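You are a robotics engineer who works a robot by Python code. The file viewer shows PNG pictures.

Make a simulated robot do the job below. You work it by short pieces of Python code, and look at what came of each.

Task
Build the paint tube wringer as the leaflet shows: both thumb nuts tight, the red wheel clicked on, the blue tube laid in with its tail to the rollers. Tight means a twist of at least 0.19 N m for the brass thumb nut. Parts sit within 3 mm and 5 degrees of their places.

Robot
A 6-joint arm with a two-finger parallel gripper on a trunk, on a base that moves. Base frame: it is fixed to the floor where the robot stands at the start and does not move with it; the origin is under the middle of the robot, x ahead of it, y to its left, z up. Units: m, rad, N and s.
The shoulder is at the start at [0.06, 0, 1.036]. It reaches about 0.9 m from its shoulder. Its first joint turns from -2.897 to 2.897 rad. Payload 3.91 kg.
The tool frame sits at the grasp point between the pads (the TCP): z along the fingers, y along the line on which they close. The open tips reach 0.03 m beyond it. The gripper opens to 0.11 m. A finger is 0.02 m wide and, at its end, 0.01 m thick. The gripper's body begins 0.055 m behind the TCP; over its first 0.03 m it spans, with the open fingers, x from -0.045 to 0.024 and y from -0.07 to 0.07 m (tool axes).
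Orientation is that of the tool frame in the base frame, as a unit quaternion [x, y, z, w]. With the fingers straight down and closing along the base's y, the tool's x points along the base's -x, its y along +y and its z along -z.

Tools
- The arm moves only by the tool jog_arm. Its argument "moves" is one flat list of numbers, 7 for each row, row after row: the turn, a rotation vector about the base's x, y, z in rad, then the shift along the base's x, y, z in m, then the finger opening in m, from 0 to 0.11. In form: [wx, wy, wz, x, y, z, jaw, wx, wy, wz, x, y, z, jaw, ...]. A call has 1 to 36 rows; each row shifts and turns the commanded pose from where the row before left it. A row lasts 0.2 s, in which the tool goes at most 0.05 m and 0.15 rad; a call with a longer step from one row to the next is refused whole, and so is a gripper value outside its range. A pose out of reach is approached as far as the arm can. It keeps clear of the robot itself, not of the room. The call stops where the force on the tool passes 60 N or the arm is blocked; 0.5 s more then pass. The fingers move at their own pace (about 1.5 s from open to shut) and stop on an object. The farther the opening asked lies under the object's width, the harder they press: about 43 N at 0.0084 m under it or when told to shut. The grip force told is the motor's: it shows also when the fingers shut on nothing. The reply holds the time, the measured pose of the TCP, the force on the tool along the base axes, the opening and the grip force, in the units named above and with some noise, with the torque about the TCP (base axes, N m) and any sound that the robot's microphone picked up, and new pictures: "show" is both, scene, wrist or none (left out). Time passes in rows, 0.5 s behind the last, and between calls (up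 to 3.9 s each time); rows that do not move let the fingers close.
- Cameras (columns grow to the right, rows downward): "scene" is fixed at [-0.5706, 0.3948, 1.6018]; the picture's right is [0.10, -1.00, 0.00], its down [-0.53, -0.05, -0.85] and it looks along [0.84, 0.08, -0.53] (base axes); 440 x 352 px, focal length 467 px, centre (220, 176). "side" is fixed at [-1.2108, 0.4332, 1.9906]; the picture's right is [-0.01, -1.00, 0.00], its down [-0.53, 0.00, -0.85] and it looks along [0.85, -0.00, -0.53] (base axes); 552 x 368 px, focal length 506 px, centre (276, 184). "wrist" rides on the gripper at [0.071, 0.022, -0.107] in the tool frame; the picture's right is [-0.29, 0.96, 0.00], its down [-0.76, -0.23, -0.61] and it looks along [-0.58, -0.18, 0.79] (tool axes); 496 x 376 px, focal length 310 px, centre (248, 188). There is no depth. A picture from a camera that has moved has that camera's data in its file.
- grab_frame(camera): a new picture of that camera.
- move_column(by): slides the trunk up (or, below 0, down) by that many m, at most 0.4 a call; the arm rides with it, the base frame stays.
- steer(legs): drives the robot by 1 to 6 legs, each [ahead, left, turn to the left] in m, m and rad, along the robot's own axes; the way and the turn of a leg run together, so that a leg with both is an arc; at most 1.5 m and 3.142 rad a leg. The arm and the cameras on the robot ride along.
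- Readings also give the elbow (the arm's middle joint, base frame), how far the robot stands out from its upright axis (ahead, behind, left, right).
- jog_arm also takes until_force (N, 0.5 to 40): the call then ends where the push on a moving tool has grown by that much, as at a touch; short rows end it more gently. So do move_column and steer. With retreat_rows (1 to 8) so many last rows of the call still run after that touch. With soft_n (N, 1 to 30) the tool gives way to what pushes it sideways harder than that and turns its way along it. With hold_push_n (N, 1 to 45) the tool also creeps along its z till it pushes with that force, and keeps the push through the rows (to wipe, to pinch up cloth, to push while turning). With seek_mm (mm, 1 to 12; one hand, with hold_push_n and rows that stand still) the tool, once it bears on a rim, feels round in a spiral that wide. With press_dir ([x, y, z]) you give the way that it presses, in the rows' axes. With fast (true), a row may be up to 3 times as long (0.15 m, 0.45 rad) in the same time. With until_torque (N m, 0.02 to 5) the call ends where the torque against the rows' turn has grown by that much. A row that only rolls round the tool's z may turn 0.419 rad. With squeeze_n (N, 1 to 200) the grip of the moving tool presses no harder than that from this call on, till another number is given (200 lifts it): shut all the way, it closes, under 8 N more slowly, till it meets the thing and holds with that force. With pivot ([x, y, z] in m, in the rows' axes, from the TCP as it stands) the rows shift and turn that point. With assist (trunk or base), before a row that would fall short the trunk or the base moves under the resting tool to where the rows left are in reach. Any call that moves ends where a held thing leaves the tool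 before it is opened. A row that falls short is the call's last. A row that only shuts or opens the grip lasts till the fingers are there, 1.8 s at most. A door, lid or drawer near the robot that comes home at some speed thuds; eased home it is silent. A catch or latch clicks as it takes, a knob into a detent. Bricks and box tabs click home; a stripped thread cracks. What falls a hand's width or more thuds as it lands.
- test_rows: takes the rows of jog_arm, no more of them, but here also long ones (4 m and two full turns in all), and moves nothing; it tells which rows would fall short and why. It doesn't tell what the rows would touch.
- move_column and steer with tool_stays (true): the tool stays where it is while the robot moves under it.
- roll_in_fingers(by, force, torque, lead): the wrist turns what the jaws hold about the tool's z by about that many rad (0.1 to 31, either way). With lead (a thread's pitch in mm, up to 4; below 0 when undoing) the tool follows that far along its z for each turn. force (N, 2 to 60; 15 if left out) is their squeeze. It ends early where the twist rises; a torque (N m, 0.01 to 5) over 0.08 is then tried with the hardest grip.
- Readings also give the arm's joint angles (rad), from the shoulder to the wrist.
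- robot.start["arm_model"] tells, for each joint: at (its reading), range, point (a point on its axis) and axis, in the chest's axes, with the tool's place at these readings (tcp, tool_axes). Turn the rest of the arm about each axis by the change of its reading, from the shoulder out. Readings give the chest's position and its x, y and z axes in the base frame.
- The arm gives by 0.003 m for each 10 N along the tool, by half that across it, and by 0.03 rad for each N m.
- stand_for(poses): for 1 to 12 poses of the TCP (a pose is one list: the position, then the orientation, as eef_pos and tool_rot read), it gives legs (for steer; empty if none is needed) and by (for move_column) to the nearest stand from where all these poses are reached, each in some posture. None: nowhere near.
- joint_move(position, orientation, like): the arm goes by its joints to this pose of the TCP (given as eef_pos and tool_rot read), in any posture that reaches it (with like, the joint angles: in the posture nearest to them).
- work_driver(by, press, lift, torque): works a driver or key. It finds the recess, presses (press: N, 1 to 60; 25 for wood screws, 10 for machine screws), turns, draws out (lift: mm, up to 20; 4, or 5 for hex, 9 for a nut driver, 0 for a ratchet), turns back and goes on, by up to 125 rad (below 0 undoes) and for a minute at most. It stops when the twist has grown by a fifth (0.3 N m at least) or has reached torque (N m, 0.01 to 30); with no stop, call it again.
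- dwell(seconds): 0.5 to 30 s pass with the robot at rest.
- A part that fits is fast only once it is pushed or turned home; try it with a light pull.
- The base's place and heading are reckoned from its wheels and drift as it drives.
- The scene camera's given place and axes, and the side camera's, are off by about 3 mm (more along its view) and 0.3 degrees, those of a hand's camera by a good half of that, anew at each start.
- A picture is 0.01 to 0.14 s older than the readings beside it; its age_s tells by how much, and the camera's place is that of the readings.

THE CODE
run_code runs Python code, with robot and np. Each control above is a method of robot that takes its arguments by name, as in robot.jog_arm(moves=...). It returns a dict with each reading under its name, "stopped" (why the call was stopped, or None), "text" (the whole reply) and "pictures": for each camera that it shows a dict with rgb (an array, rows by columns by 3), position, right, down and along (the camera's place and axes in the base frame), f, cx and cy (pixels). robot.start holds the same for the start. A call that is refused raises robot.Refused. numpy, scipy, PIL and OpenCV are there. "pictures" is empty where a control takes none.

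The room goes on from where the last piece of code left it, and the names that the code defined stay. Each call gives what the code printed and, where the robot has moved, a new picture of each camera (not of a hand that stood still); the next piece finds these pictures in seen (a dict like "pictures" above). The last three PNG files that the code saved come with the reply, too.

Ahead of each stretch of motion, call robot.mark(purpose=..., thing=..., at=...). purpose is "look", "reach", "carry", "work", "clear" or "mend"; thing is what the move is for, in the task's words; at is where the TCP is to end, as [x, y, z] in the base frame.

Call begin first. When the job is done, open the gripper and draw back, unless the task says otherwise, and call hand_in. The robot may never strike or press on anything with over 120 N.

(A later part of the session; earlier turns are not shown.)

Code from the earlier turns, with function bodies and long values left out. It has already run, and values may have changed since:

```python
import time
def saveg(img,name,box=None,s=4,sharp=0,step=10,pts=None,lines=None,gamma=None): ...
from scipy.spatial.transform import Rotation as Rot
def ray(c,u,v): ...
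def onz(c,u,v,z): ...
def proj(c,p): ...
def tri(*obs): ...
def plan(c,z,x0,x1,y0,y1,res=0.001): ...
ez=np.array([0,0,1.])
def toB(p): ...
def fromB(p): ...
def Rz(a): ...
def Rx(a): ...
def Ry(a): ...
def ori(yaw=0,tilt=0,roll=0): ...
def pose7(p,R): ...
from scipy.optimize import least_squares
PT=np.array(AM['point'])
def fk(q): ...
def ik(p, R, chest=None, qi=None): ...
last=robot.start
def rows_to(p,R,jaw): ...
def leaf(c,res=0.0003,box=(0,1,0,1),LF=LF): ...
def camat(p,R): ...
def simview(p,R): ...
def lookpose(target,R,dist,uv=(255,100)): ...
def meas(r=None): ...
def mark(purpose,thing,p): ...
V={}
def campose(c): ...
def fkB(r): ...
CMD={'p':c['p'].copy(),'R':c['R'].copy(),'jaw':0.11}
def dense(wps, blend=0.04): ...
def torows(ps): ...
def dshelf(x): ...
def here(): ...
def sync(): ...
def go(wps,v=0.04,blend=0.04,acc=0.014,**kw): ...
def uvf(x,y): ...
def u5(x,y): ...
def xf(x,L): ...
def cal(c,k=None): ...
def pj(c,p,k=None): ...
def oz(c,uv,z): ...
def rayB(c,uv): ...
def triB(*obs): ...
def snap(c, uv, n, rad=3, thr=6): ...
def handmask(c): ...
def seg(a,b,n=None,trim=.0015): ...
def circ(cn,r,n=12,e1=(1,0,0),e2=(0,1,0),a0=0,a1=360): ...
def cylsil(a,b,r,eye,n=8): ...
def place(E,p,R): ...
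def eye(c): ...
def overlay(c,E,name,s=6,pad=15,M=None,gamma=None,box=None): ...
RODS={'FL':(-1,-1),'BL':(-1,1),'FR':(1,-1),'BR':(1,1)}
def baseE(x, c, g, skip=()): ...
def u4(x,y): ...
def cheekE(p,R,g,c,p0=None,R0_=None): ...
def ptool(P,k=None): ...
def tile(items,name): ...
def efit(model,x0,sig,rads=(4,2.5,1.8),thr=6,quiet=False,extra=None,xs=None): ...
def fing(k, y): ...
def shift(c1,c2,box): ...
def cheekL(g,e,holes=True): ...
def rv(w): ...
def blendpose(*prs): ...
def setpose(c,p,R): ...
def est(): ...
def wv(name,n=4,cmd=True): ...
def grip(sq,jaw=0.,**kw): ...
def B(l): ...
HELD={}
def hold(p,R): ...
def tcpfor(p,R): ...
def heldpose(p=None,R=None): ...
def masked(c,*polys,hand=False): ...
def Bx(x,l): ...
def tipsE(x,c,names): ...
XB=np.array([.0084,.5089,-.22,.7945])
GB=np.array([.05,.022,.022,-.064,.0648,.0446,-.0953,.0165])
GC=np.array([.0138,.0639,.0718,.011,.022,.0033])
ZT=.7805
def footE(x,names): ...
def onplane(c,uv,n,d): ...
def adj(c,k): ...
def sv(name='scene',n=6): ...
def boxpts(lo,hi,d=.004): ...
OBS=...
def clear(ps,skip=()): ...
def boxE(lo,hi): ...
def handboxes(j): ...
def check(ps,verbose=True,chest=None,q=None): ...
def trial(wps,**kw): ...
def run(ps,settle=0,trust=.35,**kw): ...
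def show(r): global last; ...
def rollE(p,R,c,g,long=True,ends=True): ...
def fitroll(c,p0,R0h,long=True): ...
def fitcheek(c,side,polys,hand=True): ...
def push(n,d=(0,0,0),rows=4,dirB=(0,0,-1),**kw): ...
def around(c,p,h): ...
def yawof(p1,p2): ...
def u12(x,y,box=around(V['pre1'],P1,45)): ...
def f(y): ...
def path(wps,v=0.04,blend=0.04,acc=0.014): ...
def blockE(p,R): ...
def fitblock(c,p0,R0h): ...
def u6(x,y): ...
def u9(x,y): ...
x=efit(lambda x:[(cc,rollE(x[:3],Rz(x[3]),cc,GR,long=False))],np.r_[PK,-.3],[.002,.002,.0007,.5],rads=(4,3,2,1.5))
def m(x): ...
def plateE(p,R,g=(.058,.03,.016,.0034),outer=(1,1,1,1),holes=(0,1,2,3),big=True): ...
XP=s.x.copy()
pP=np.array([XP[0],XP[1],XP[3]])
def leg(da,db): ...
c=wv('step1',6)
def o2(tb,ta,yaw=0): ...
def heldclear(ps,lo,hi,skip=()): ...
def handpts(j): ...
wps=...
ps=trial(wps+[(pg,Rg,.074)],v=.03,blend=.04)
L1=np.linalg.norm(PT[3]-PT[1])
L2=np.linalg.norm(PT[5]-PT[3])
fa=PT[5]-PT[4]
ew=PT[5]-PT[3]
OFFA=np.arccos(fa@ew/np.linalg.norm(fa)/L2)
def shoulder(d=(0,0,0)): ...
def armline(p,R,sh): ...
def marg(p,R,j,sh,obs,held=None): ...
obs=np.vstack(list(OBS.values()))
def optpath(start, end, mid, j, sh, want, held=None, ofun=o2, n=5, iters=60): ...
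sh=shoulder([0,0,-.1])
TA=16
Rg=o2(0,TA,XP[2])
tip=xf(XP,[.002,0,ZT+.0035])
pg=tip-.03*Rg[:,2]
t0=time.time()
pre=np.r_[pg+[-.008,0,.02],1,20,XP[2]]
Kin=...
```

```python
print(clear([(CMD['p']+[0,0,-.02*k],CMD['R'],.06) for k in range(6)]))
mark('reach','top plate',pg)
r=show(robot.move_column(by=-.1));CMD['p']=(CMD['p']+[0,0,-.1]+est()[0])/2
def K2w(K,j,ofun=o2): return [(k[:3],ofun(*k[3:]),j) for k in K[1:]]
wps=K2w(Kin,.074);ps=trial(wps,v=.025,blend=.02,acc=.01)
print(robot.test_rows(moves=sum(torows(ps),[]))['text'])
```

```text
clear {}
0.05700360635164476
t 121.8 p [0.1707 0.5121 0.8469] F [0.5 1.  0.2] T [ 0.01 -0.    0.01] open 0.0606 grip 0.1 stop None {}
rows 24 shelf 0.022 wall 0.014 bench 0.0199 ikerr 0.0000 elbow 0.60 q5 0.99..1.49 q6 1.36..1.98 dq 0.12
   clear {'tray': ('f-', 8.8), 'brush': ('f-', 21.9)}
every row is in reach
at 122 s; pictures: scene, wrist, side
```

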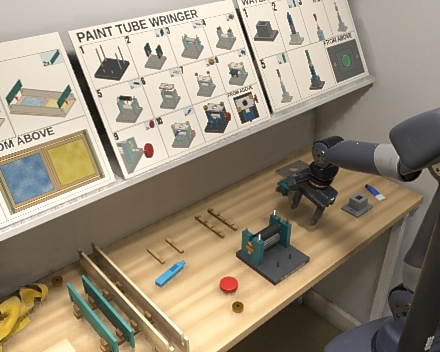

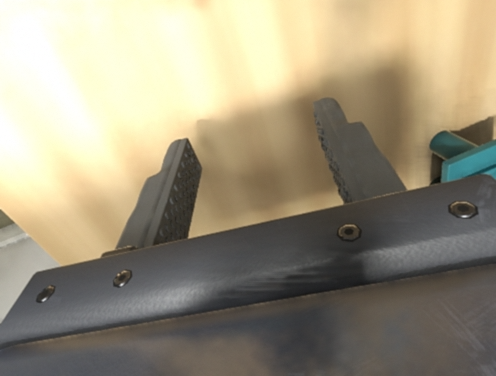

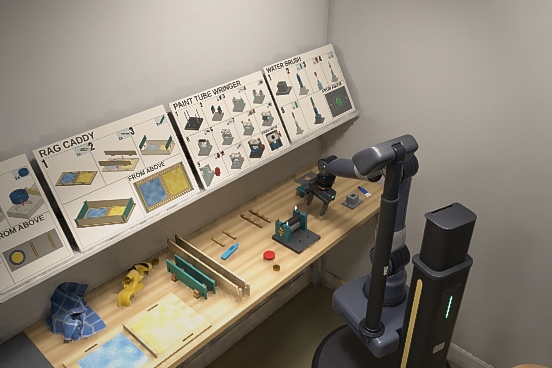

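```python
sh=shoulder()
Kin=optpath(np.r_[CMD['p'],14,0,0],pre,Kin[1:-1],.074,sh,[.022,.013,.017,.01,.02],iters=25,n=10)
wps=K2w(Kin,.074);ps=trial(wps,v=.025,blend=.02,acc=.01)
assert clear(ps)>.011
go(wps,v=.025,blend=.02,acc=.01,settle=3,trust=.2)
print(last['chest position'])
c=wv('preP',6,cmd=False)
x=efit(lambda x:[(c,plateE(x[:3],Rz(x[3]),x[4:]))],np.r_[pP,XP[2],.058,.0295,.0165,.0034],[.003,.003,.002,1,.001,.001,.001,.0005],rads=(5,3,2,1.5))
overlay(c,plateE(x[:3],Rz(x[3]),x[4:]),'a.png',6,gamma=.8)
```

```text
[[ 0.171   0.5117  0.8461 14.      0.      0.    ]
 [ 0.2147  0.5703  0.8551 10.6377 24.9955  0.5748]
 [ 0.2636  0.63    0.8634  2.452  45.2888 -0.8171]
 [ 0.3179  0.6902  0.855  -6.8113 44.7132 -4.5208]
 [ 0.3683  0.732   0.8328  1.     20.     -3.336 ]] 
 min [0.0218 0.0157 0.0169 0.0228 0.0433]
rows 23 shelf 0.022 wall 0.014 bench 0.0199 ikerr 0.0000 elbow 0.60 q5 1.00..1.53 q6 1.36..1.84 dq 0.13
   clear {'tray': ('f-', 10.5), 'brush': ('f-', 14.3)}
   clear {'tray': ('f-', 10.5), 'brush': ('f-', 14.3)}
Traceback (most recent call last):
  File "code85", line 5, in <module>
    assert clear(ps)>.011
           ^^^^^^^^^^^^^^
AssertionError
at 122 s; pictures: none, as the robot has not moved
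```

```python
obs=np.repeat(np.vstack(list(OBS.values())),2,axis=0)
Kin=optpath(np.r_[CMD['p'],14,0,0],pre,Kin[1:-1]+[0,.01,.004,0,0,0],.074,sh,[.022,.013,.016,.01,.02],iters=25,n=8)
wps=K2w(Kin,.074);ps=trial(wps,v=.025,blend=.02,acc=.01)
assert clear(ps)>.011
go(wps,v=.025,blend=.02,acc=.01,settle=3,trust=.2)
print(last['chest position'])
c=wv('preP',6,cmd=False)
x=efit(lambda x:[(c,plateE(x[:3],Rz(x[3]),x[4:]))],np.r_[pP,XP[2],.058,.0295,.0165,.0034],[.003,.003,.002,1,.001,.001,.001,.0005],rads=(5,3,2,1.5))
overlay(c,plateE(x[:3],Rz(x[3]),x[4:]),'a.png',6,gamma=.8)
```

```text
[[ 0.171   0.5117  0.8461 14.      0.      0.    ]
 [ 0.2174  0.5708  0.8601 11.5285 27.2205  1.0562]
 [ 0.272   0.6299  0.8689  2.9158 47.2723 -0.0856]
 [ 0.3254  0.693   0.8566 -6.0007 45.4899 -3.8134]
 [ 0.3683  0.732   0.8328  1.     20.     -3.336 ]] 
 min [0.0218 0.0163 0.0159 0.0237 0.0443]
rows 24 shelf 0.022 wall 0.014 bench 0.0199 ikerr 0.0000 elbow 0.60 q5 1.00..1.50 q6 1.36..1.85 dq 0.13
   clear {'tray': ('f-', 15.2), 'brush': ('f-', 15.9)}
   clear {'tray': ('f-', 15.2), 'brush': ('f-', 15.9)}
rows 24 shelf 0.022 wall 0.014 bench 0.0199 ikerr 0.0000 elbow 0.60 q5 1.00..1.50 q6 1.36..1.85 dq 0.13
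   clear {'tray': ('f-', 15.2), 'brush': ('f-', 15.9)}
t 127.9 p [0.3678 0.7305 0.8339] F [-0.1  0.9  0.1] T [ 0.01  0.02 -0.02] open 0.0745 grip 0.0 stop None {'mean force': [0.04, -0.09, -0.27]}
   est [0.3681 0.7312 0.8334] err mm [-0.2 -0.9  0.5] rot deg [-0.01 -0.09 -0.05]
[0.1334, -0.0086, 0.8173]
n 121 med res 0.23 
 x [ 0.3842  0.7313  0.7885 -3.6409  0.058   0.0291  0.0167  0.0035] 
 sd [0.0001 0.     0.0001 0.0387 0.0001 0.     0.0001 0.    ]
at 128 s; pictures: scene, wrist, side, a.png
```

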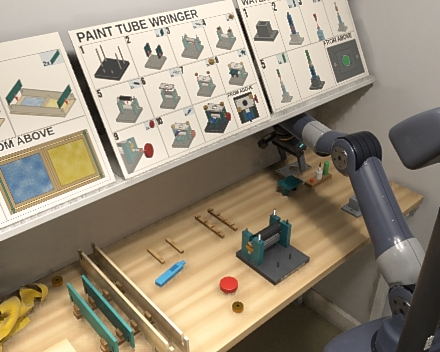

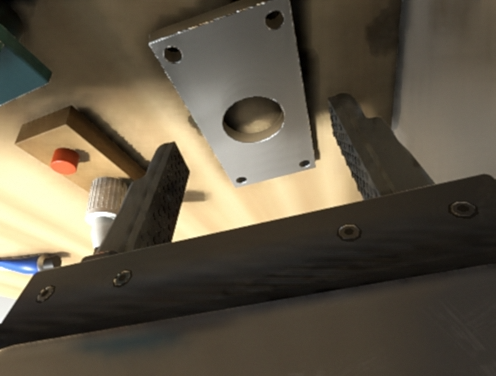

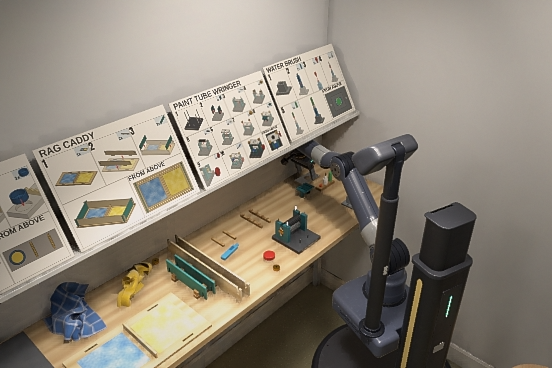

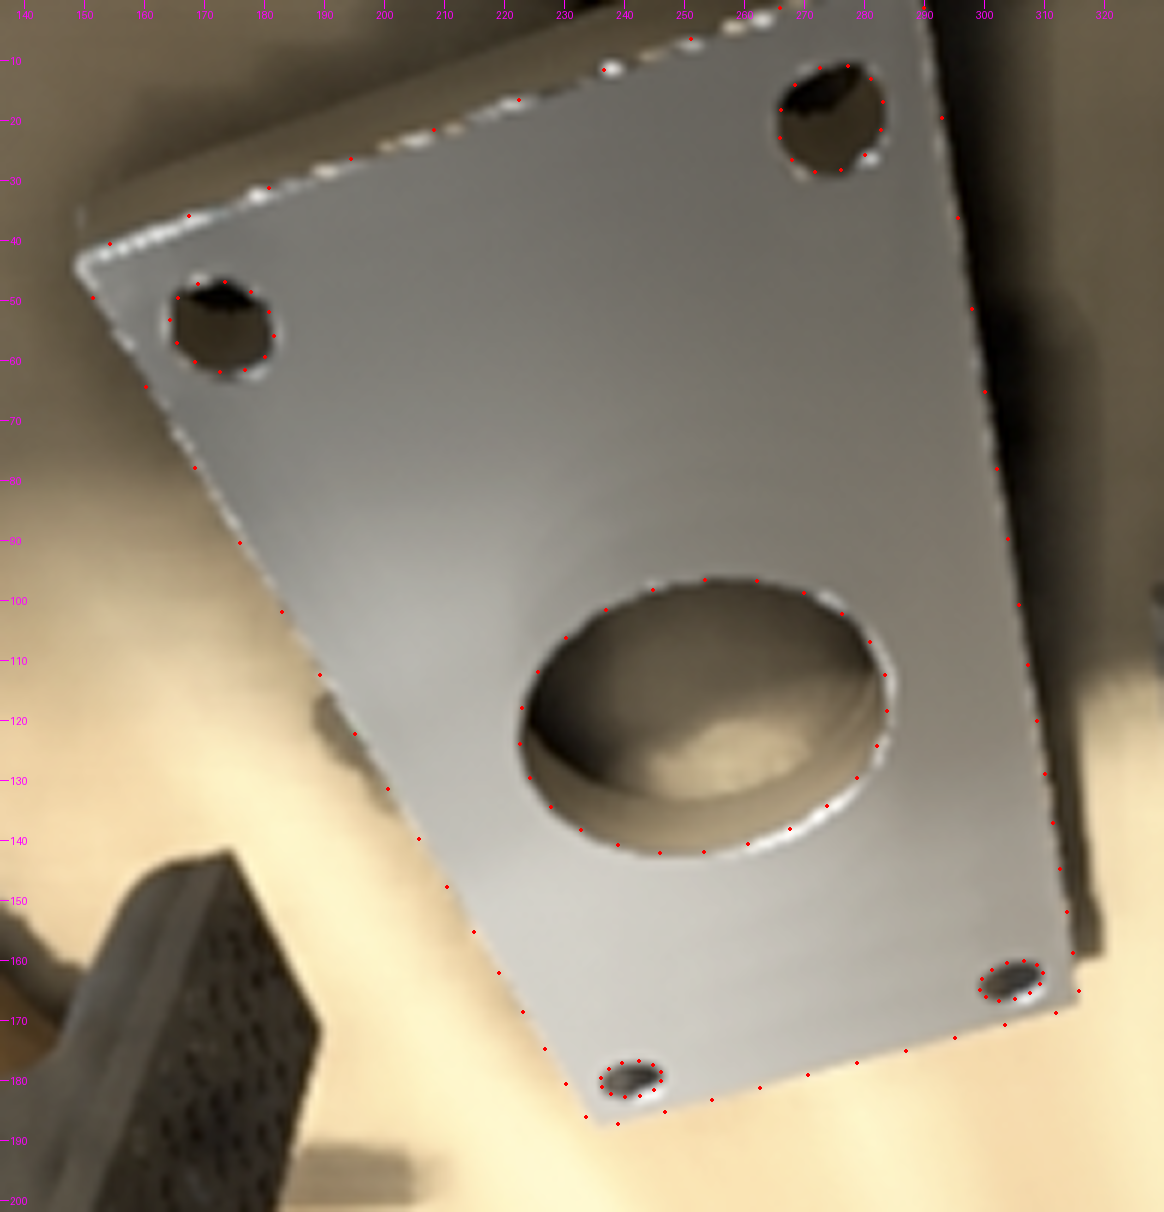

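```python
pP=x[:3].copy();yP=x[3];GP=x[4:].copy()
for th in(.005,.006,.007,.008):
    print(th,np.linalg.norm(oz(c,(251,133.2),pP[2]-th)[:2]-pP[:2]),(oz(c,(190,16.5),pP[2]-th)-pP)@Rz(yP))
Rg=o2(0,14,yP);tip=pP+Rz(yP)@[.0025,0,-.0033];pg=tip-.03*Rg[:,2]
lo=np.array([-.058,-.0292,-.007]);hi=np.array([.058,.0292,0])
held=((pP-pg)@Rg,Rg.T@Rz(yP),lo,hi,boxpts(lo,hi,1))
Rp=Rz(XB[2])@held[1].T;pe=B([0,0,.125])-Rp@held[0]
Kout=optpath(np.r_[pg+[0,0,.014],0,15,yP],np.r_[pe,0,14,XB[2]],[(.34,.725,.853,0,38,-3),(.28,.68,.876,5,48,0),(.2,.6,.90,10,35,0),(.12,.53,.945,5,20,0)],.058,sh,[.02,.013,.016,.008,.02],held=held,iters=25,n=6)
```

```text
0.005 0.014426344120204274 [-0.0598 -0.0098 -0.005 ]
0.006 0.015480848966946195 [-0.0593 -0.01   -0.006 ]
0.007 0.01653706350991978 [-0.0588 -0.0102 -0.007 ]
0.008 0.017594679850901577 [-0.0583 -0.0104 -0.008 ]
[[ 0.3795  0.7316  0.8283  0.     15.     -3.6409]
 [ 0.3255  0.736   0.8565  8.3433 42.4278 -1.9346]
 [ 0.2529  0.7038  0.8896 21.3805 53.0674  2.3423]
 [ 0.1747  0.6197  0.9088 24.1593 45.3566  7.2754]
 [ 0.0904  0.5585  0.9533 14.228  26.8082  5.2451]
 [ 0.0036  0.5089  0.9453  0.     14.     -0.22  ]] 
 min [0.0199 0.0131 0.0159 0.014  0.0385]
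at 128 s; pictures: none, as the robot has not moved
```

```python
r=go([(pg,Rg,.07)],v=.005,acc=.005,until_force=5)
grip(200)
hold(pP,Rz(yP));HELD['p'][1]=0
tg=tcpfor(B([0,0,.110]),Rz(XB[2]))
wps=[(Kout[0,:3],o2(*Kout[0,3:]),None)]+K2w(Kout,None)+[tg]
ps=trial(wps,v=.025,blend=.016,acc=.007);heldclear(ps,lo,hi)
c=wv('gripP',4);p0,R0h=heldpose()
x=efit(lambda x:[(c,plateE(x[:3],rv(x[3:])@R0h,GP))],np.r_[p0,0,0,0],[.002,.001,.002,1,1,.5],rads=(4,3,2,1.5));print(p0)
```

```text
rows 7 shelf 0.025 wall 0.013 bench 0.0023 ikerr 0.0000 elbow 0.54 q5 1.49..1.52 q6 1.30..1.35 dq 0.01
   clear {'brush': ('F-', 27.9)}
t 129.8 p [0.3781 0.7311 0.8133] F [-0.4 -1.3  0. ] T [-0.01 -0.02  0.  ] open 0.0717 grip 0.1 stop None {}
   est [0.3779 0.7316 0.8128] err mm [-1.6 -0.  -1.5] rot deg [-0.22 -0.05  0.24]
t 131.0 p [0.3777 0.7313 0.8118] F [ 0.4 -0.6  0.3] T [-0.04  0.07 -0.02] open 0.0572 grip 42.9 stop None {'mean force': [0.07, -0.1, -0.05]}
   est [0.3776 0.7313 0.8119] err mm [-1.9 -0.3 -2.4] rot deg [0.09 0.06 0.25]
rows 29 shelf 0.012 wall 0.013 bench 0.0091 ikerr 0.0000 elbow 0.53 q5 1.16..1.65 q6 1.30..2.18 dq 0.11
   clear {'rods': ('f-', 27.0), 'tray': ('f-', 14.8)}
   held clear {'cheeks': 27.4, 'rods': 8.0, 'tray': 11.9, 'black': 34.0, 'bench': 7.4, 'wall': 35.9}
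n 81 med res 0.44 
 x [ 0.3841  0.7315  0.7904  0.2894 -1.1391 -0.0875] 
 sd [0.0001 0.     0.0001 0.196  0.0838 0.0662]
[0.3842 0.7313 0.7885]
at 131 s; pictures: scene, wrist, side
```

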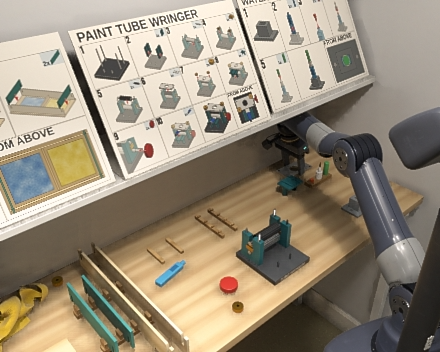

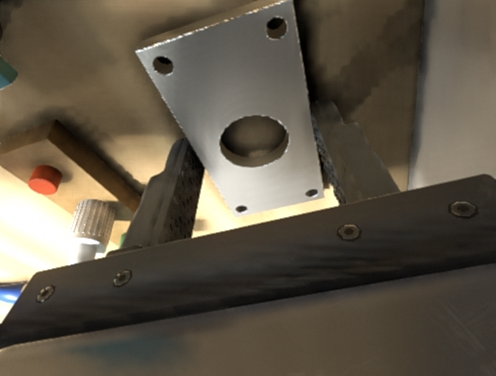

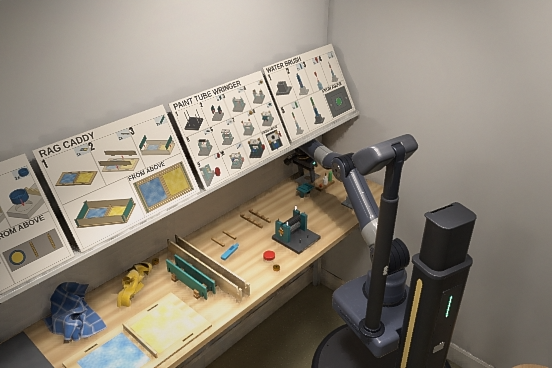

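```python
hold(x[:3],R0h);held=(HELD['p'],HELD['R'],lo,hi,boxpts(lo,hi,1));tg=tcpfor(B([0,0,.110]),Rz(XB[2]))
print([round(marg(p,R,.058,sh,obs[::8])[0],3) for p,R,j in ps])
Kout=optpath(Kout[0],Kout[-1],Kout[1:-1],.058,sh,[.026,.013,.018,.008,.02],held=held,iters=15,n=9)
wps=[(Kout[0,:3],o2(*Kout[0,3:]),None)]+K2w(Kout,None)+[tg]
ps=path(wps,v=.025,blend=.014,acc=.007);ms=check(ps)[0];heldclear(ps,lo,hi)
```

```text
[np.float64(0.029), np.float64(0.023), np.float64(0.023), np.float64(0.022), np.float64(0.02), np.float64(0.02), np.float64(0.021), np.float64(0.023), np.float64(0.022), np.float64(0.02), np.float64(0.02), np.float64(0.023), np.float64(0.022), np.float64(0.021), np.float64(0.02), np.float64(0.02), np.float64(0.024), np.float64(0.02), np.float64(0.019), np.float64(0.021), np.float64(0.024), np.float64(0.027), np.float64(0.029), np.float64(0.032), np.float64(0.035), np.float64(0.036), np.float64(0.037), np.float64(0.037), np.float64(0.037)]
[[ 0.3795  0.7316  0.8283  0.     15.     -3.6409]
 [ 0.3328  0.7388  0.8461  5.0837 47.7674  2.8718]
 [ 0.2519  0.7064  0.8946 21.5607 55.5464  8.9454]
 [ 0.1667  0.6235  0.9086 25.6091 46.9562 10.7479]
 [ 0.0808  0.564   0.9503 16.6981 28.468   6.6633]
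 [ 0.0036  0.5089  0.9453  0.     14.     -0.22  ]] 
 min [0.0245 0.0126 0.0176 0.0079 0.0351]
rows 31 shelf 0.014 wall 0.013 bench 0.0092 ikerr 0.0000 elbow 0.53 q5 1.11..1.66 q6 1.30..2.20 dq 0.10
   clear {'rods': ('f-', 22.5), 'tray': ('f-', 17.4)}
   held clear {'cheeks': 28.5, 'rods': 8.0, 'tray': 15.8, 'black': 34.0, 'bench': 7.9, 'wall': 38.0}
at 131 s; pictures: none, as the robot has not moved
```

```python
q=np.array(last['joint angles'])
for p,R,j in ps[::2]:
    q,e,pts=ik(p,R,None,q);t=np.linspace(0,1,25)[:,None]
    print(p,'elbow %.3f fore %.3f hand %.3f simple %.3f'%(dshelf(pts[3]+(pts[4]-pts[3])*t).min()-.041,dshelf(pts[4]+(pts[5]-pts[4])*t).min()-.041,dshelf(p+handpts(.058)@R.T).min(),marg(p,R,.058,sh,obs[::8])[0]),pts[3],pts[5])
print(sh,shoulder())
```

```text
[0.3795 0.7316 0.8213] elbow 0.063 fore 0.029 hand 0.147 simple 0.029 [0.2183 0.4164 1.0376] [0.3282 0.7349 1.0197]
[0.3726 0.7327 0.8309] elbow 0.060 fore 0.025 hand 0.144 simple 0.025 [0.2052 0.4109 1.0493] [0.303  0.7329 1.0237]
[0.3602 0.7346 0.8356] elbow 0.061 fore 0.026 hand 0.138 simple 0.025 [0.1855 0.4037 1.0633] [0.2624 0.7288 1.0157]
[0.3479 0.7365 0.8403] elbow 0.064 fore 0.029 hand 0.135 simple 0.029 [0.1679 0.3989 1.072 ] [0.2242 0.7244 1.0034]
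[0.3355 0.7384 0.845 ] elbow 0.069 fore 0.036 hand 0.135 simple 0.036 [0.1523 0.3966 1.0766] [0.189  0.7199 0.9873]
[0.3027 0.7268 0.8641] elbow 0.087 fore 0.030 hand 0.114 simple 0.029 [0.1334 0.3693 1.1022] [0.1475 0.688  0.9922]
[0.2642 0.7114 0.8872] elbow 0.117 fore 0.027 hand 0.090 simple 0.027 [0.1162 0.3367 1.1257] [0.1048 0.6498 1.0005]
[0.2277 0.6829 0.8986] elbow 0.153 fore 0.026 hand 0.076 simple 0.026 [0.1064 0.3008 1.1454] [0.0738 0.609  1.012 ]
[0.1923 0.6484 0.9044] elbow 0.193 fore 0.027 hand 0.067 simple 0.027 [0.102  0.2623 1.1613] [0.0485 0.5665 1.0255]
[0.1561 0.6161 0.9138] elbow 0.227 fore 0.030 hand 0.054 simple 0.030 [0.1016 0.2273 1.1717] [0.025  0.5311 1.0465]
[0.118  0.5897 0.9322] elbow 0.246 fore 0.031 hand 0.032 simple 0.026 [0.1034 0.2045 1.1765] [0.006  0.5149 1.0868]
[0.0803 0.5636 0.9497] elbow 0.260 fore 0.045 hand 0.014 simple 0.029 [0.1052 0.1898 1.1789] [-0.0107  0.5016  1.1226]
[0.0496 0.5417 0.9483] elbow 0.255 fore 0.046 hand 0.019 simple 0.032 [0.1014 0.1943 1.1781] [-0.0261  0.5037  1.1349]
[0.0192 0.52   0.9463] elbow 0.250 fore 0.045 hand 0.029 simple 0.036 [0.0968 0.2005 1.1768] [-0.0397  0.5072  1.1423]
[0.0037 0.5088 0.9379] elbow 0.246 fore 0.042 hand 0.043 simple 0.037 [0.0941 0.2045 1.1759] [-0.046   0.509   1.1368]
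[0.0038 0.5088 0.9284] elbow 0.246 fore 0.039 hand 0.052 simple 0.037 [0.0937 0.2055 1.1757] [-0.0459  0.5089  1.1273]
[0.1229 0.1409 0.8178] [0.1232 0.1409 0.8174]
at 131 s; pictures: none, as the robot has not moved
```

```python
mark('carry','top plate',tcpfor(B([0,0,.079]),Rz(XB[2]))[0])
run(ps,settle=4,trust=.2)
c=wv('hovP',6);p0,R0h=heldpose()
x=efit(lambda x:[(c,plateE(x[:3],rv(x[3:])@R0h,GP))],np.r_[p0,0,0,0],[.002,.001,.002,1,2,.5],rads=(5,3,2,1.5));print(p0)
overlay(c,np.vstack([plateE(x[:3],rv(x[3:])@R0h,GP),cheekE(B([-.05,0,0]),Rz(XB[2]),GC,c),baseE(XB,c,GB,skip=list(RODS))]),'a.png',4,box=(0,0,340,240))
```

```text
t 138.1 p [0.0007 0.5087 0.9293] F [-0.3  0.6 -1.6] T [-0.03  0.02 -0.01] open 0.0572 grip 42.8 stop None {'mean force': [0.04, 0.44, -1.21]}
   est [0.0012 0.5086 0.9289] err mm [-2.6 -0.1  0.5] rot deg [-0.2   0.14  0.05]
n 107 med res 0.30 
 x [ 0.0106  0.5087  0.9036  0.1133 -0.3222 -0.0787] 
 sd [0.0001 0.     0.0001 0.1467 0.0802 0.043 ]
[0.0079 0.5088 0.9046]
at 138 s; pictures: scene, wrist, side, a.png
```

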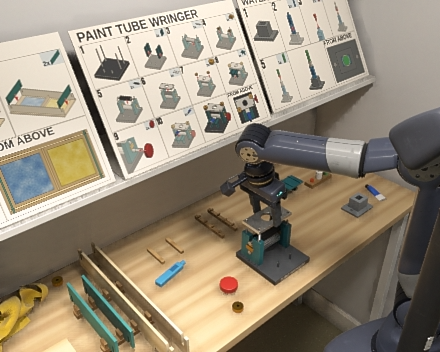

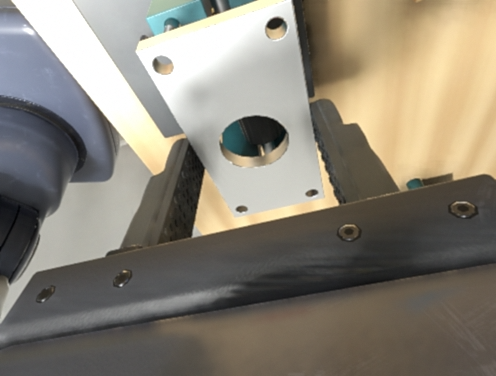

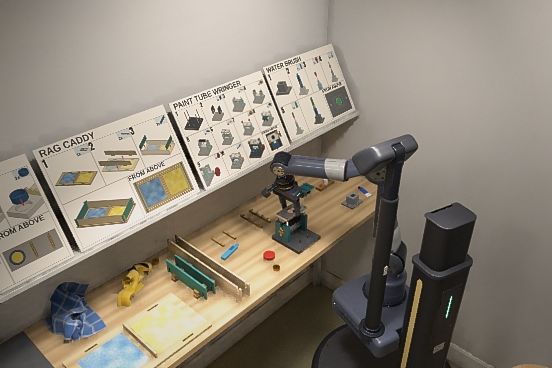

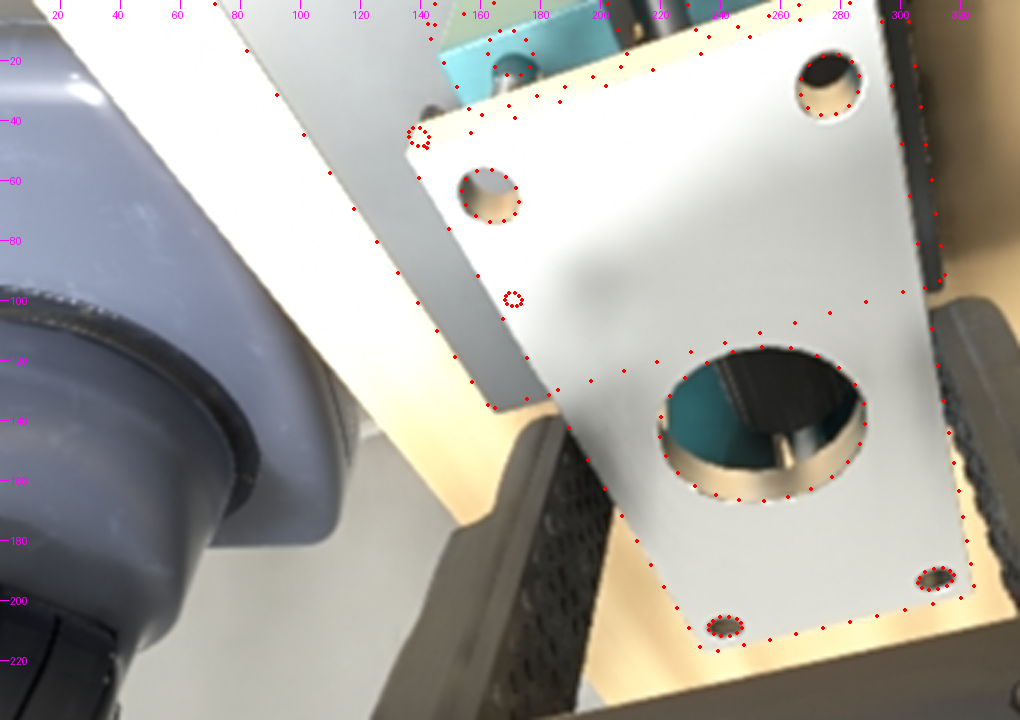

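```python
ph,Rh=x[:3].copy(),rv(x[3:])@R0h;hold(ph,Rh)
def fitframeP(c,x0):
    poly=[(132,50),(137,38),(262,-2),(294,-2),(326,200),(232,220)]
    c2=masked(c,poly,hand=True);c3=masked(c,poly,[(164,24),(181,22),(184,34),(164,38)],hand=True)
    def m(x): return [(c2,baseE(x,c2,GB,skip=list(RODS))[:56]),(c3,cheekE(Bx(x,[-.05+x[4],x[5],0]),Rz(x[2]),GC,c2,B([-.05,0,0]),np.eye(3)))]
    x=efit(m,np.r_[x0,0,0],[.003,.003,.5,.0008,.0003,.0003],rads=(5,3,2,1.5))
    return x,np.vstack([e for _,e in m(x)])
xb,E=fitframeP(c,XB+[.002,.001,0,0])
for n,(i,j) in RODS.items(): print(n,(ph+Rh@[i*.05,j*.022,-.007]-Bx(xb,[i*.05,j*.022,.094]))*1000)
print(np.degrees(Rot.from_matrix(Rh).as_rotvec()))
overlay(c,np.vstack([E,circ(Bx(xb,[-.05,-.022,.077]),.003,12)]),'a.png',12,box=(130,0,235,60),gamma=1.3)
S3=sv();overlay(S3,np.vstack([plateE(ph+B([0,0,0])-Bx(xb,[0,0,0]),Rh,GP,holes=(),big=False)]),'b.png',16,box=(235,200,305,250),gamma=.7)
```

```text
n 34 med res 0.19 
 x [ 0.0122  0.5089 -0.3568  0.7937  0.0003 -0.0005] 
 sd [0.0004 0.0002 0.1075 0.0004 0.0003 0.0002]
FL [-1.5104 -0.1994  8.7468]
BL [-1.5744 -0.1991  8.7562]
FR [-1.5106 -0.0541  9.1879]
BR [-1.5746 -0.0537  9.1973]
[ 0.0116 -0.2528 -0.2734]
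at 138 s; pictures: a.png, b.png
```

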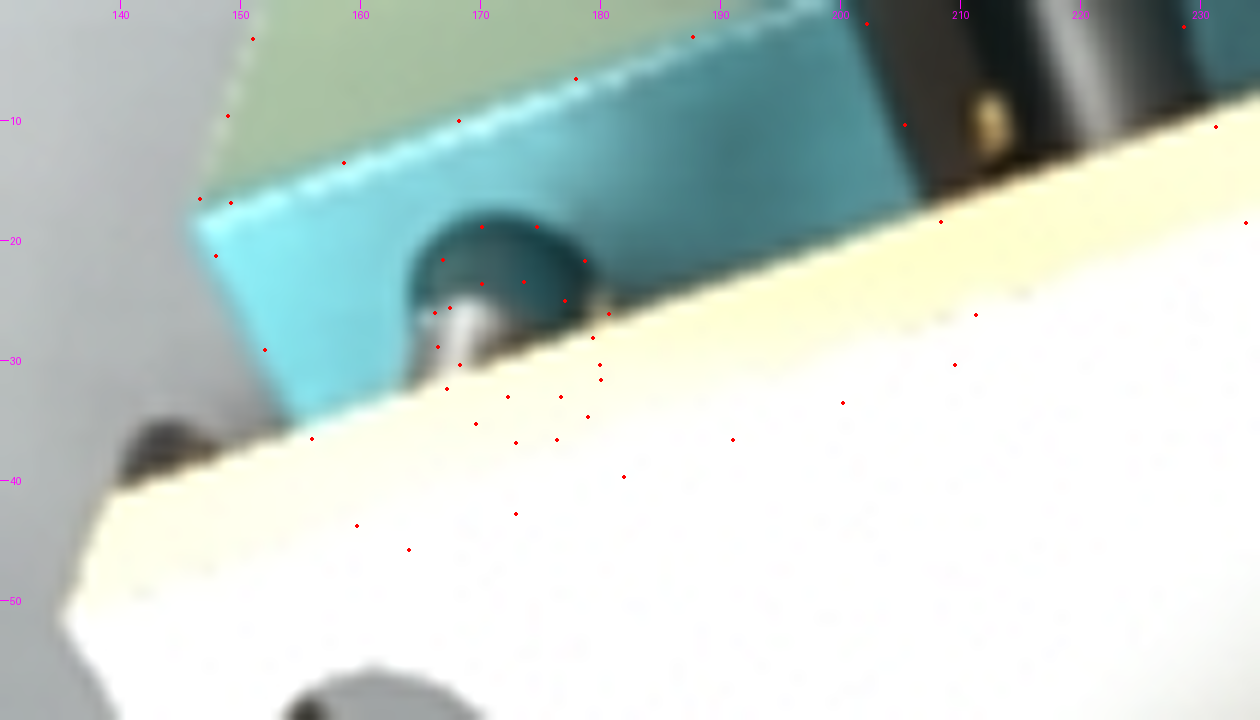

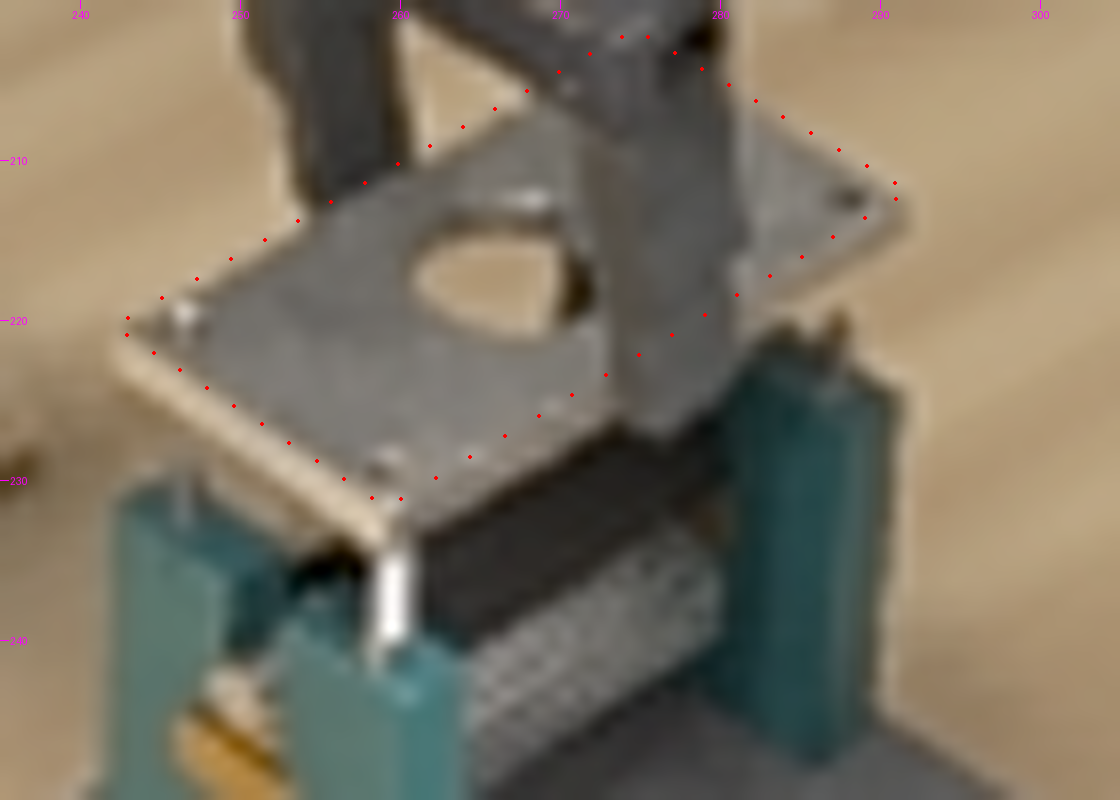

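```python
Rpl=Rz(-.3);pt=np.array([ph[0]+.0003,ph[1]-.0001,0])
r=go([tcpfor(pt+[0,0,ph[2]-.0055],Rpl)],v=.002,acc=.002,settle=2,trust=0,until_force=3)
c=wv('hovP2',6);p0,R0h=heldpose()
xb,E=fitframeP(c,xb[:4])
for n,(i,j) in RODS.items(): print(n,(p0+R0h@[i*.05,j*.022,-.007]-Bx(xb,[i*.05,j*.022,.094]))*1000)
overlay(c,np.vstack([E,circ(Bx(xb,[-.05,-.022,.077]),.003,12),circ(Bx(xb,[-.05,-.022,.094]),.0022,12),circ(Bx(xb,[-.05,.022,.085]),.0018,12)]),'a.png',8,box=(130,0,295,85),gamma=1.3)
```

```text
rows 3 shelf 0.037 wall 0.239 bench 0.1109 ikerr 0.0000 elbow 1.35 q5 1.60..1.61 q6 2.00..2.00 dq 0.01
   clear {}
t 139.3 p [0.003  0.5095 0.9234] F [ 0.2  0.8 -1.5] T [-0.02  0.05  0.  ] open 0.0572 grip 43.1 stop None {'mean force': [-0.1, 0.27, -1.0]}
   est [0.0025 0.5092 0.9232] err mm [-1.1  0.6  0.2] rot deg [-0.05 -0.19  0.03]
n 33 med res 0.13 
 x [ 0.0123  0.5083 -0.267   0.794   0.     -0.0006] 
 sd [0.0003 0.0001 0.1113 0.0002 0.0003 0.0002]
FL [-1.3613  0.3865  3.0836]
BL [-1.348   0.3865  3.0655]
FR [-1.3616  0.3565  3.2516]
BR [-1.3483  0.3564  3.2335]
at 139 s; pictures: scene, wrist, side, a.png
```

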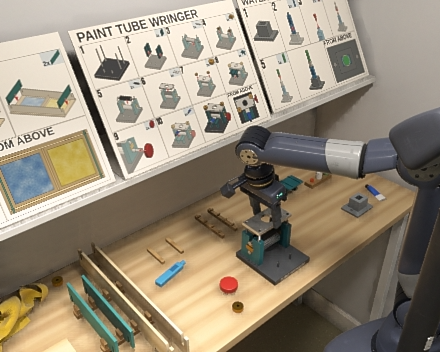

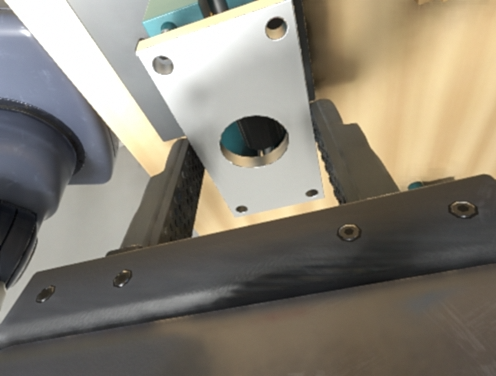

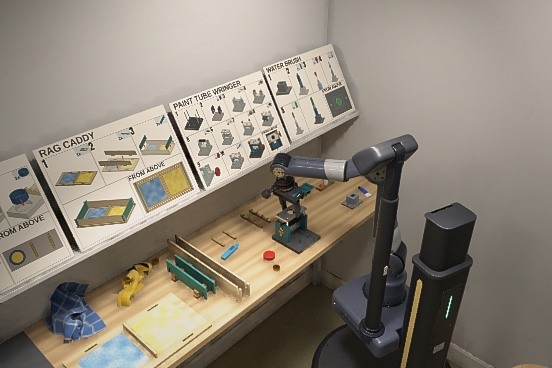

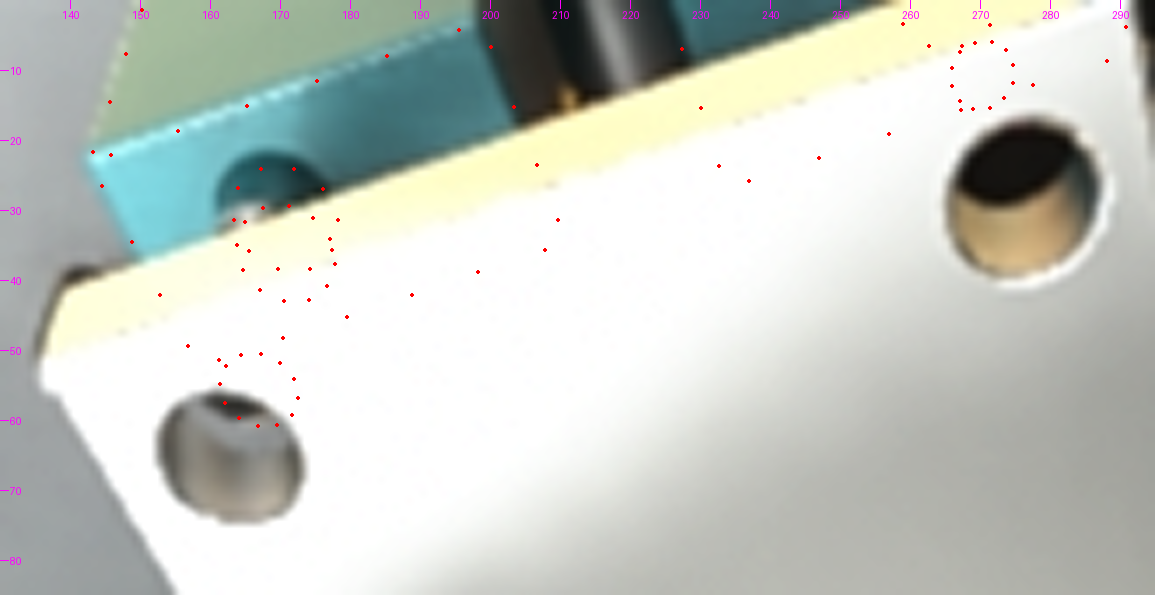

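```python
pt=np.array([p0[0]+.0009,p0[1]-.0006,0])
r=go([tcpfor(pt+[0,0,p0[2]-.0005],Rpl),tcpfor(pt+[0,0,.870],Rpl)],v=.0018,acc=.0007,blend=.001,until_force=5)
print(heldpose()[0])
c=wv('hovP3',6);p0,R0h=heldpose()
x=efit(lambda x:[(c,plateE(x[:3],rv(x[3:])@R0h,GP))],np.r_[p0,0,0,0],[.002,.001,.002,1,2,.5],rads=(5,3,2,1.5))
saveg(c['rgb'],'a.png',(120,0,330,225),5,gamma=1.3)
```

```text
rows 18 shelf 0.037 wall 0.239 bench 0.0828 ikerr 0.0000 elbow 1.36 q5 1.52..1.60 q6 2.00..2.02 dq 0.01
   clear {'black': ('f+', 17.0)}
t 143.1 p [0.0032 0.5075 0.8995] F [-0.7 -1.  -1.2] T [ 0.01 -0.   -0.02] open 0.0572 grip 43.4 stop stopped in row 16: the force on the tool changed by as much as was asked; the commanded pose now lies on the row's line, as far along as the tool got {}
   est [0.0033 0.5073 0.8997] off line mm [-1.3 -0.8  0. ]
[0.0118 0.508  0.8748]
n 106 med res 0.33 
 x [ 0.0118  0.508   0.8748  0.1186 -0.04   -0.0259] 
 sd [0.0001 0.     0.0001 0.17   0.0814 0.0461]
at 143 s; pictures: scene, wrist, side, a.png
```

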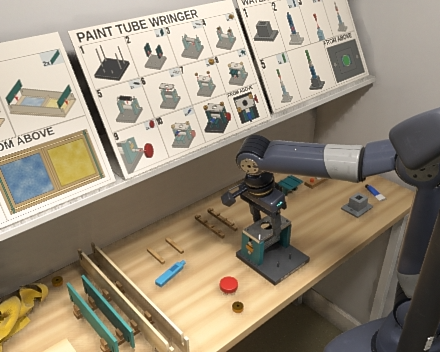

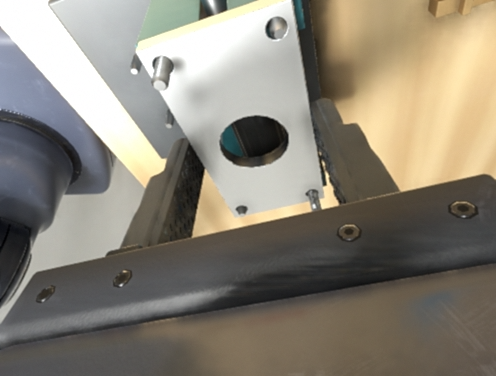

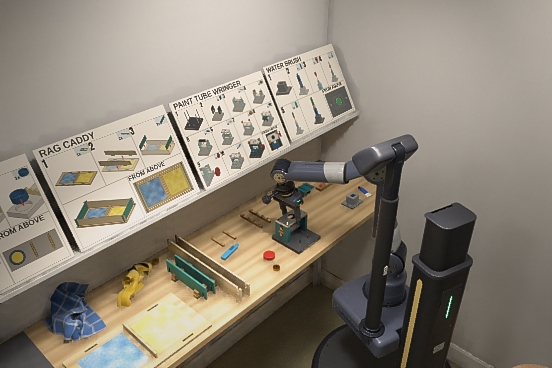

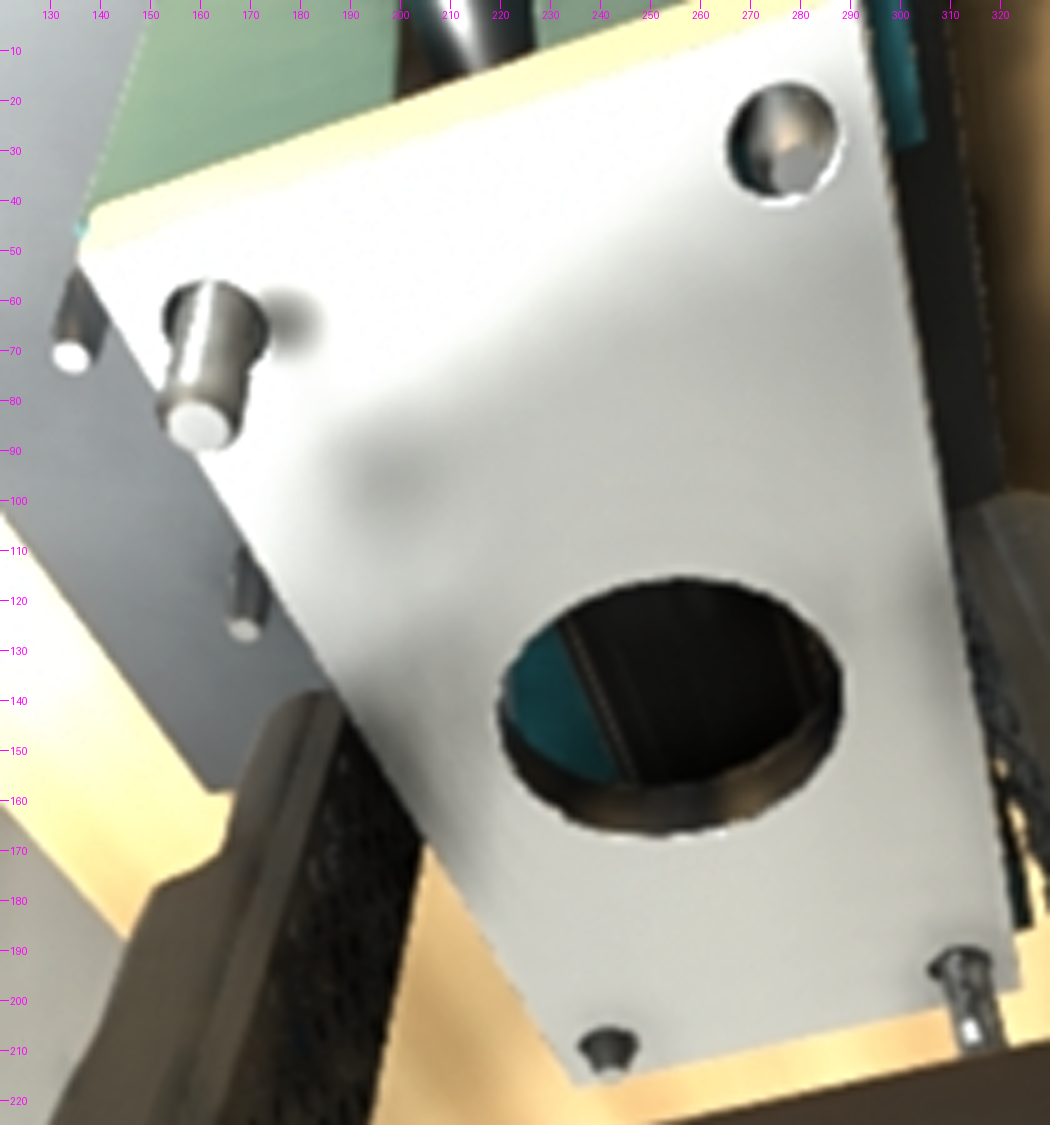

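```python
def nutE(p,R,c,g):
    r_,h,hr=g;e=(eye(c)-p)@R;a=np.degrees(np.arctan2(e[1],e[0]))
    return place(np.vstack([circ((0,0,h),r_,30),circ((0,0,h),hr,14),circ((0,0,0),r_,12,a0=a-70,a1=a+70)]),p,R)
c=V['pre1'];n0=oz(c,(78.7,72.5),ZT+.012)
x=efit(lambda x:[(c,nutE(x[:3],np.eye(3),c,x[3:]))],[n0[0],n0[1],ZT,.0138,.012,.0028],[.002,.002,.0005,.001,.003,.0005],rads=(4,3,2,1.5))
overlay(c,nutE(x[:3],np.eye(3),c,x[3:]),'b.png',10)
N1=x[:3].copy();GN=x[3:].copy()
CMD['p']=CMD['p']+[-.001,-.0003,0]
OBS['plate']=B(boxpts((-.058,-.029,.072),(.058,.029,.080)))
OBS['wheel']=boxpts((-.18,.455,.785),(-.128,.505,.803))
Rg=ori(20,0);pg=np.array([N1[0],N1[1],ZT+.0335])
mark('clear','top plate',CMD['p']+[0,0,.04])
run([(CMD['p'],CMD['R'],.07)])
c=wv('relP',6)
mark('reach','thumb nut',pg)
go([(CMD['p']+[-.005,0,.04],None,.07),((-.11,.44,.925),ori(-25,3),.05),(pg+[0,0,.06],Rg,.044),(pg+[0,0,.03],Rg,.044)],settle=3,trust=.15,blend=.03)
c=wv('preN1',6,cmd=False)
x=efit(lambda x:[(c,nutE(x[:3],np.eye(3),c,x[3:]))],np.r_[N1,GN],[.003,.003,.0007,.001,.002,.0005],rads=(5,3,2,1.5))
overlay(c,nutE(x[:3],np.eye(3),c,x[3:]),'a.png',10)
```

```text
n 51 med res 0.14 
 x [-0.1745  0.4201  0.7805  0.0129  0.0136  0.0031] 
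 sd [0.0003 0.0001 0.0005 0.0001 0.0003 0.    ]
t 143.7 p [0.0034 0.5089 0.9001] F [ 0.7 -0.  -0.2] T [-0.   -0.01 -0.02] open 0.0699 grip 0.1 stop None {'mean force': [-0.13, -0.15, -0.41]}
   est [0.0035 0.5084 0.9   ] err mm [-0.1  0.7  0.3] rot deg [0.21 0.26 0.07]
rows 22 shelf 0.038 wall 0.240 bench 0.0335 ikerr 0.0000 elbow 1.33 q5 1.29..1.64 q6 0.47..2.02 dq 0.10
   clear {'rods': ('f+', 23.1), 'plate': ('f+', 8.7), 'wheel': ('f-', 18.2)}
t 149.3 p [-0.1745  0.4208  0.8457] F [0.  0.7 0. ] T [0.02 0.03 0.03] open 0.045 grip 0.1 stop None {'mean force': [-0.05, -0.03, -0.36]}
   est [-0.1742  0.4208  0.8452] err mm [0.3 0.7 1.2] rot deg [-0.08  0.06  0.12]
n 55 med res 0.10 
 x [-0.173   0.4233  0.7805  0.0133  0.0101  0.0032] 
 sd [0.     0.0003 0.0007 0.0001 0.0002 0.0001]
at 149 s; pictures: scene, wrist, side, b.png, a.png
```

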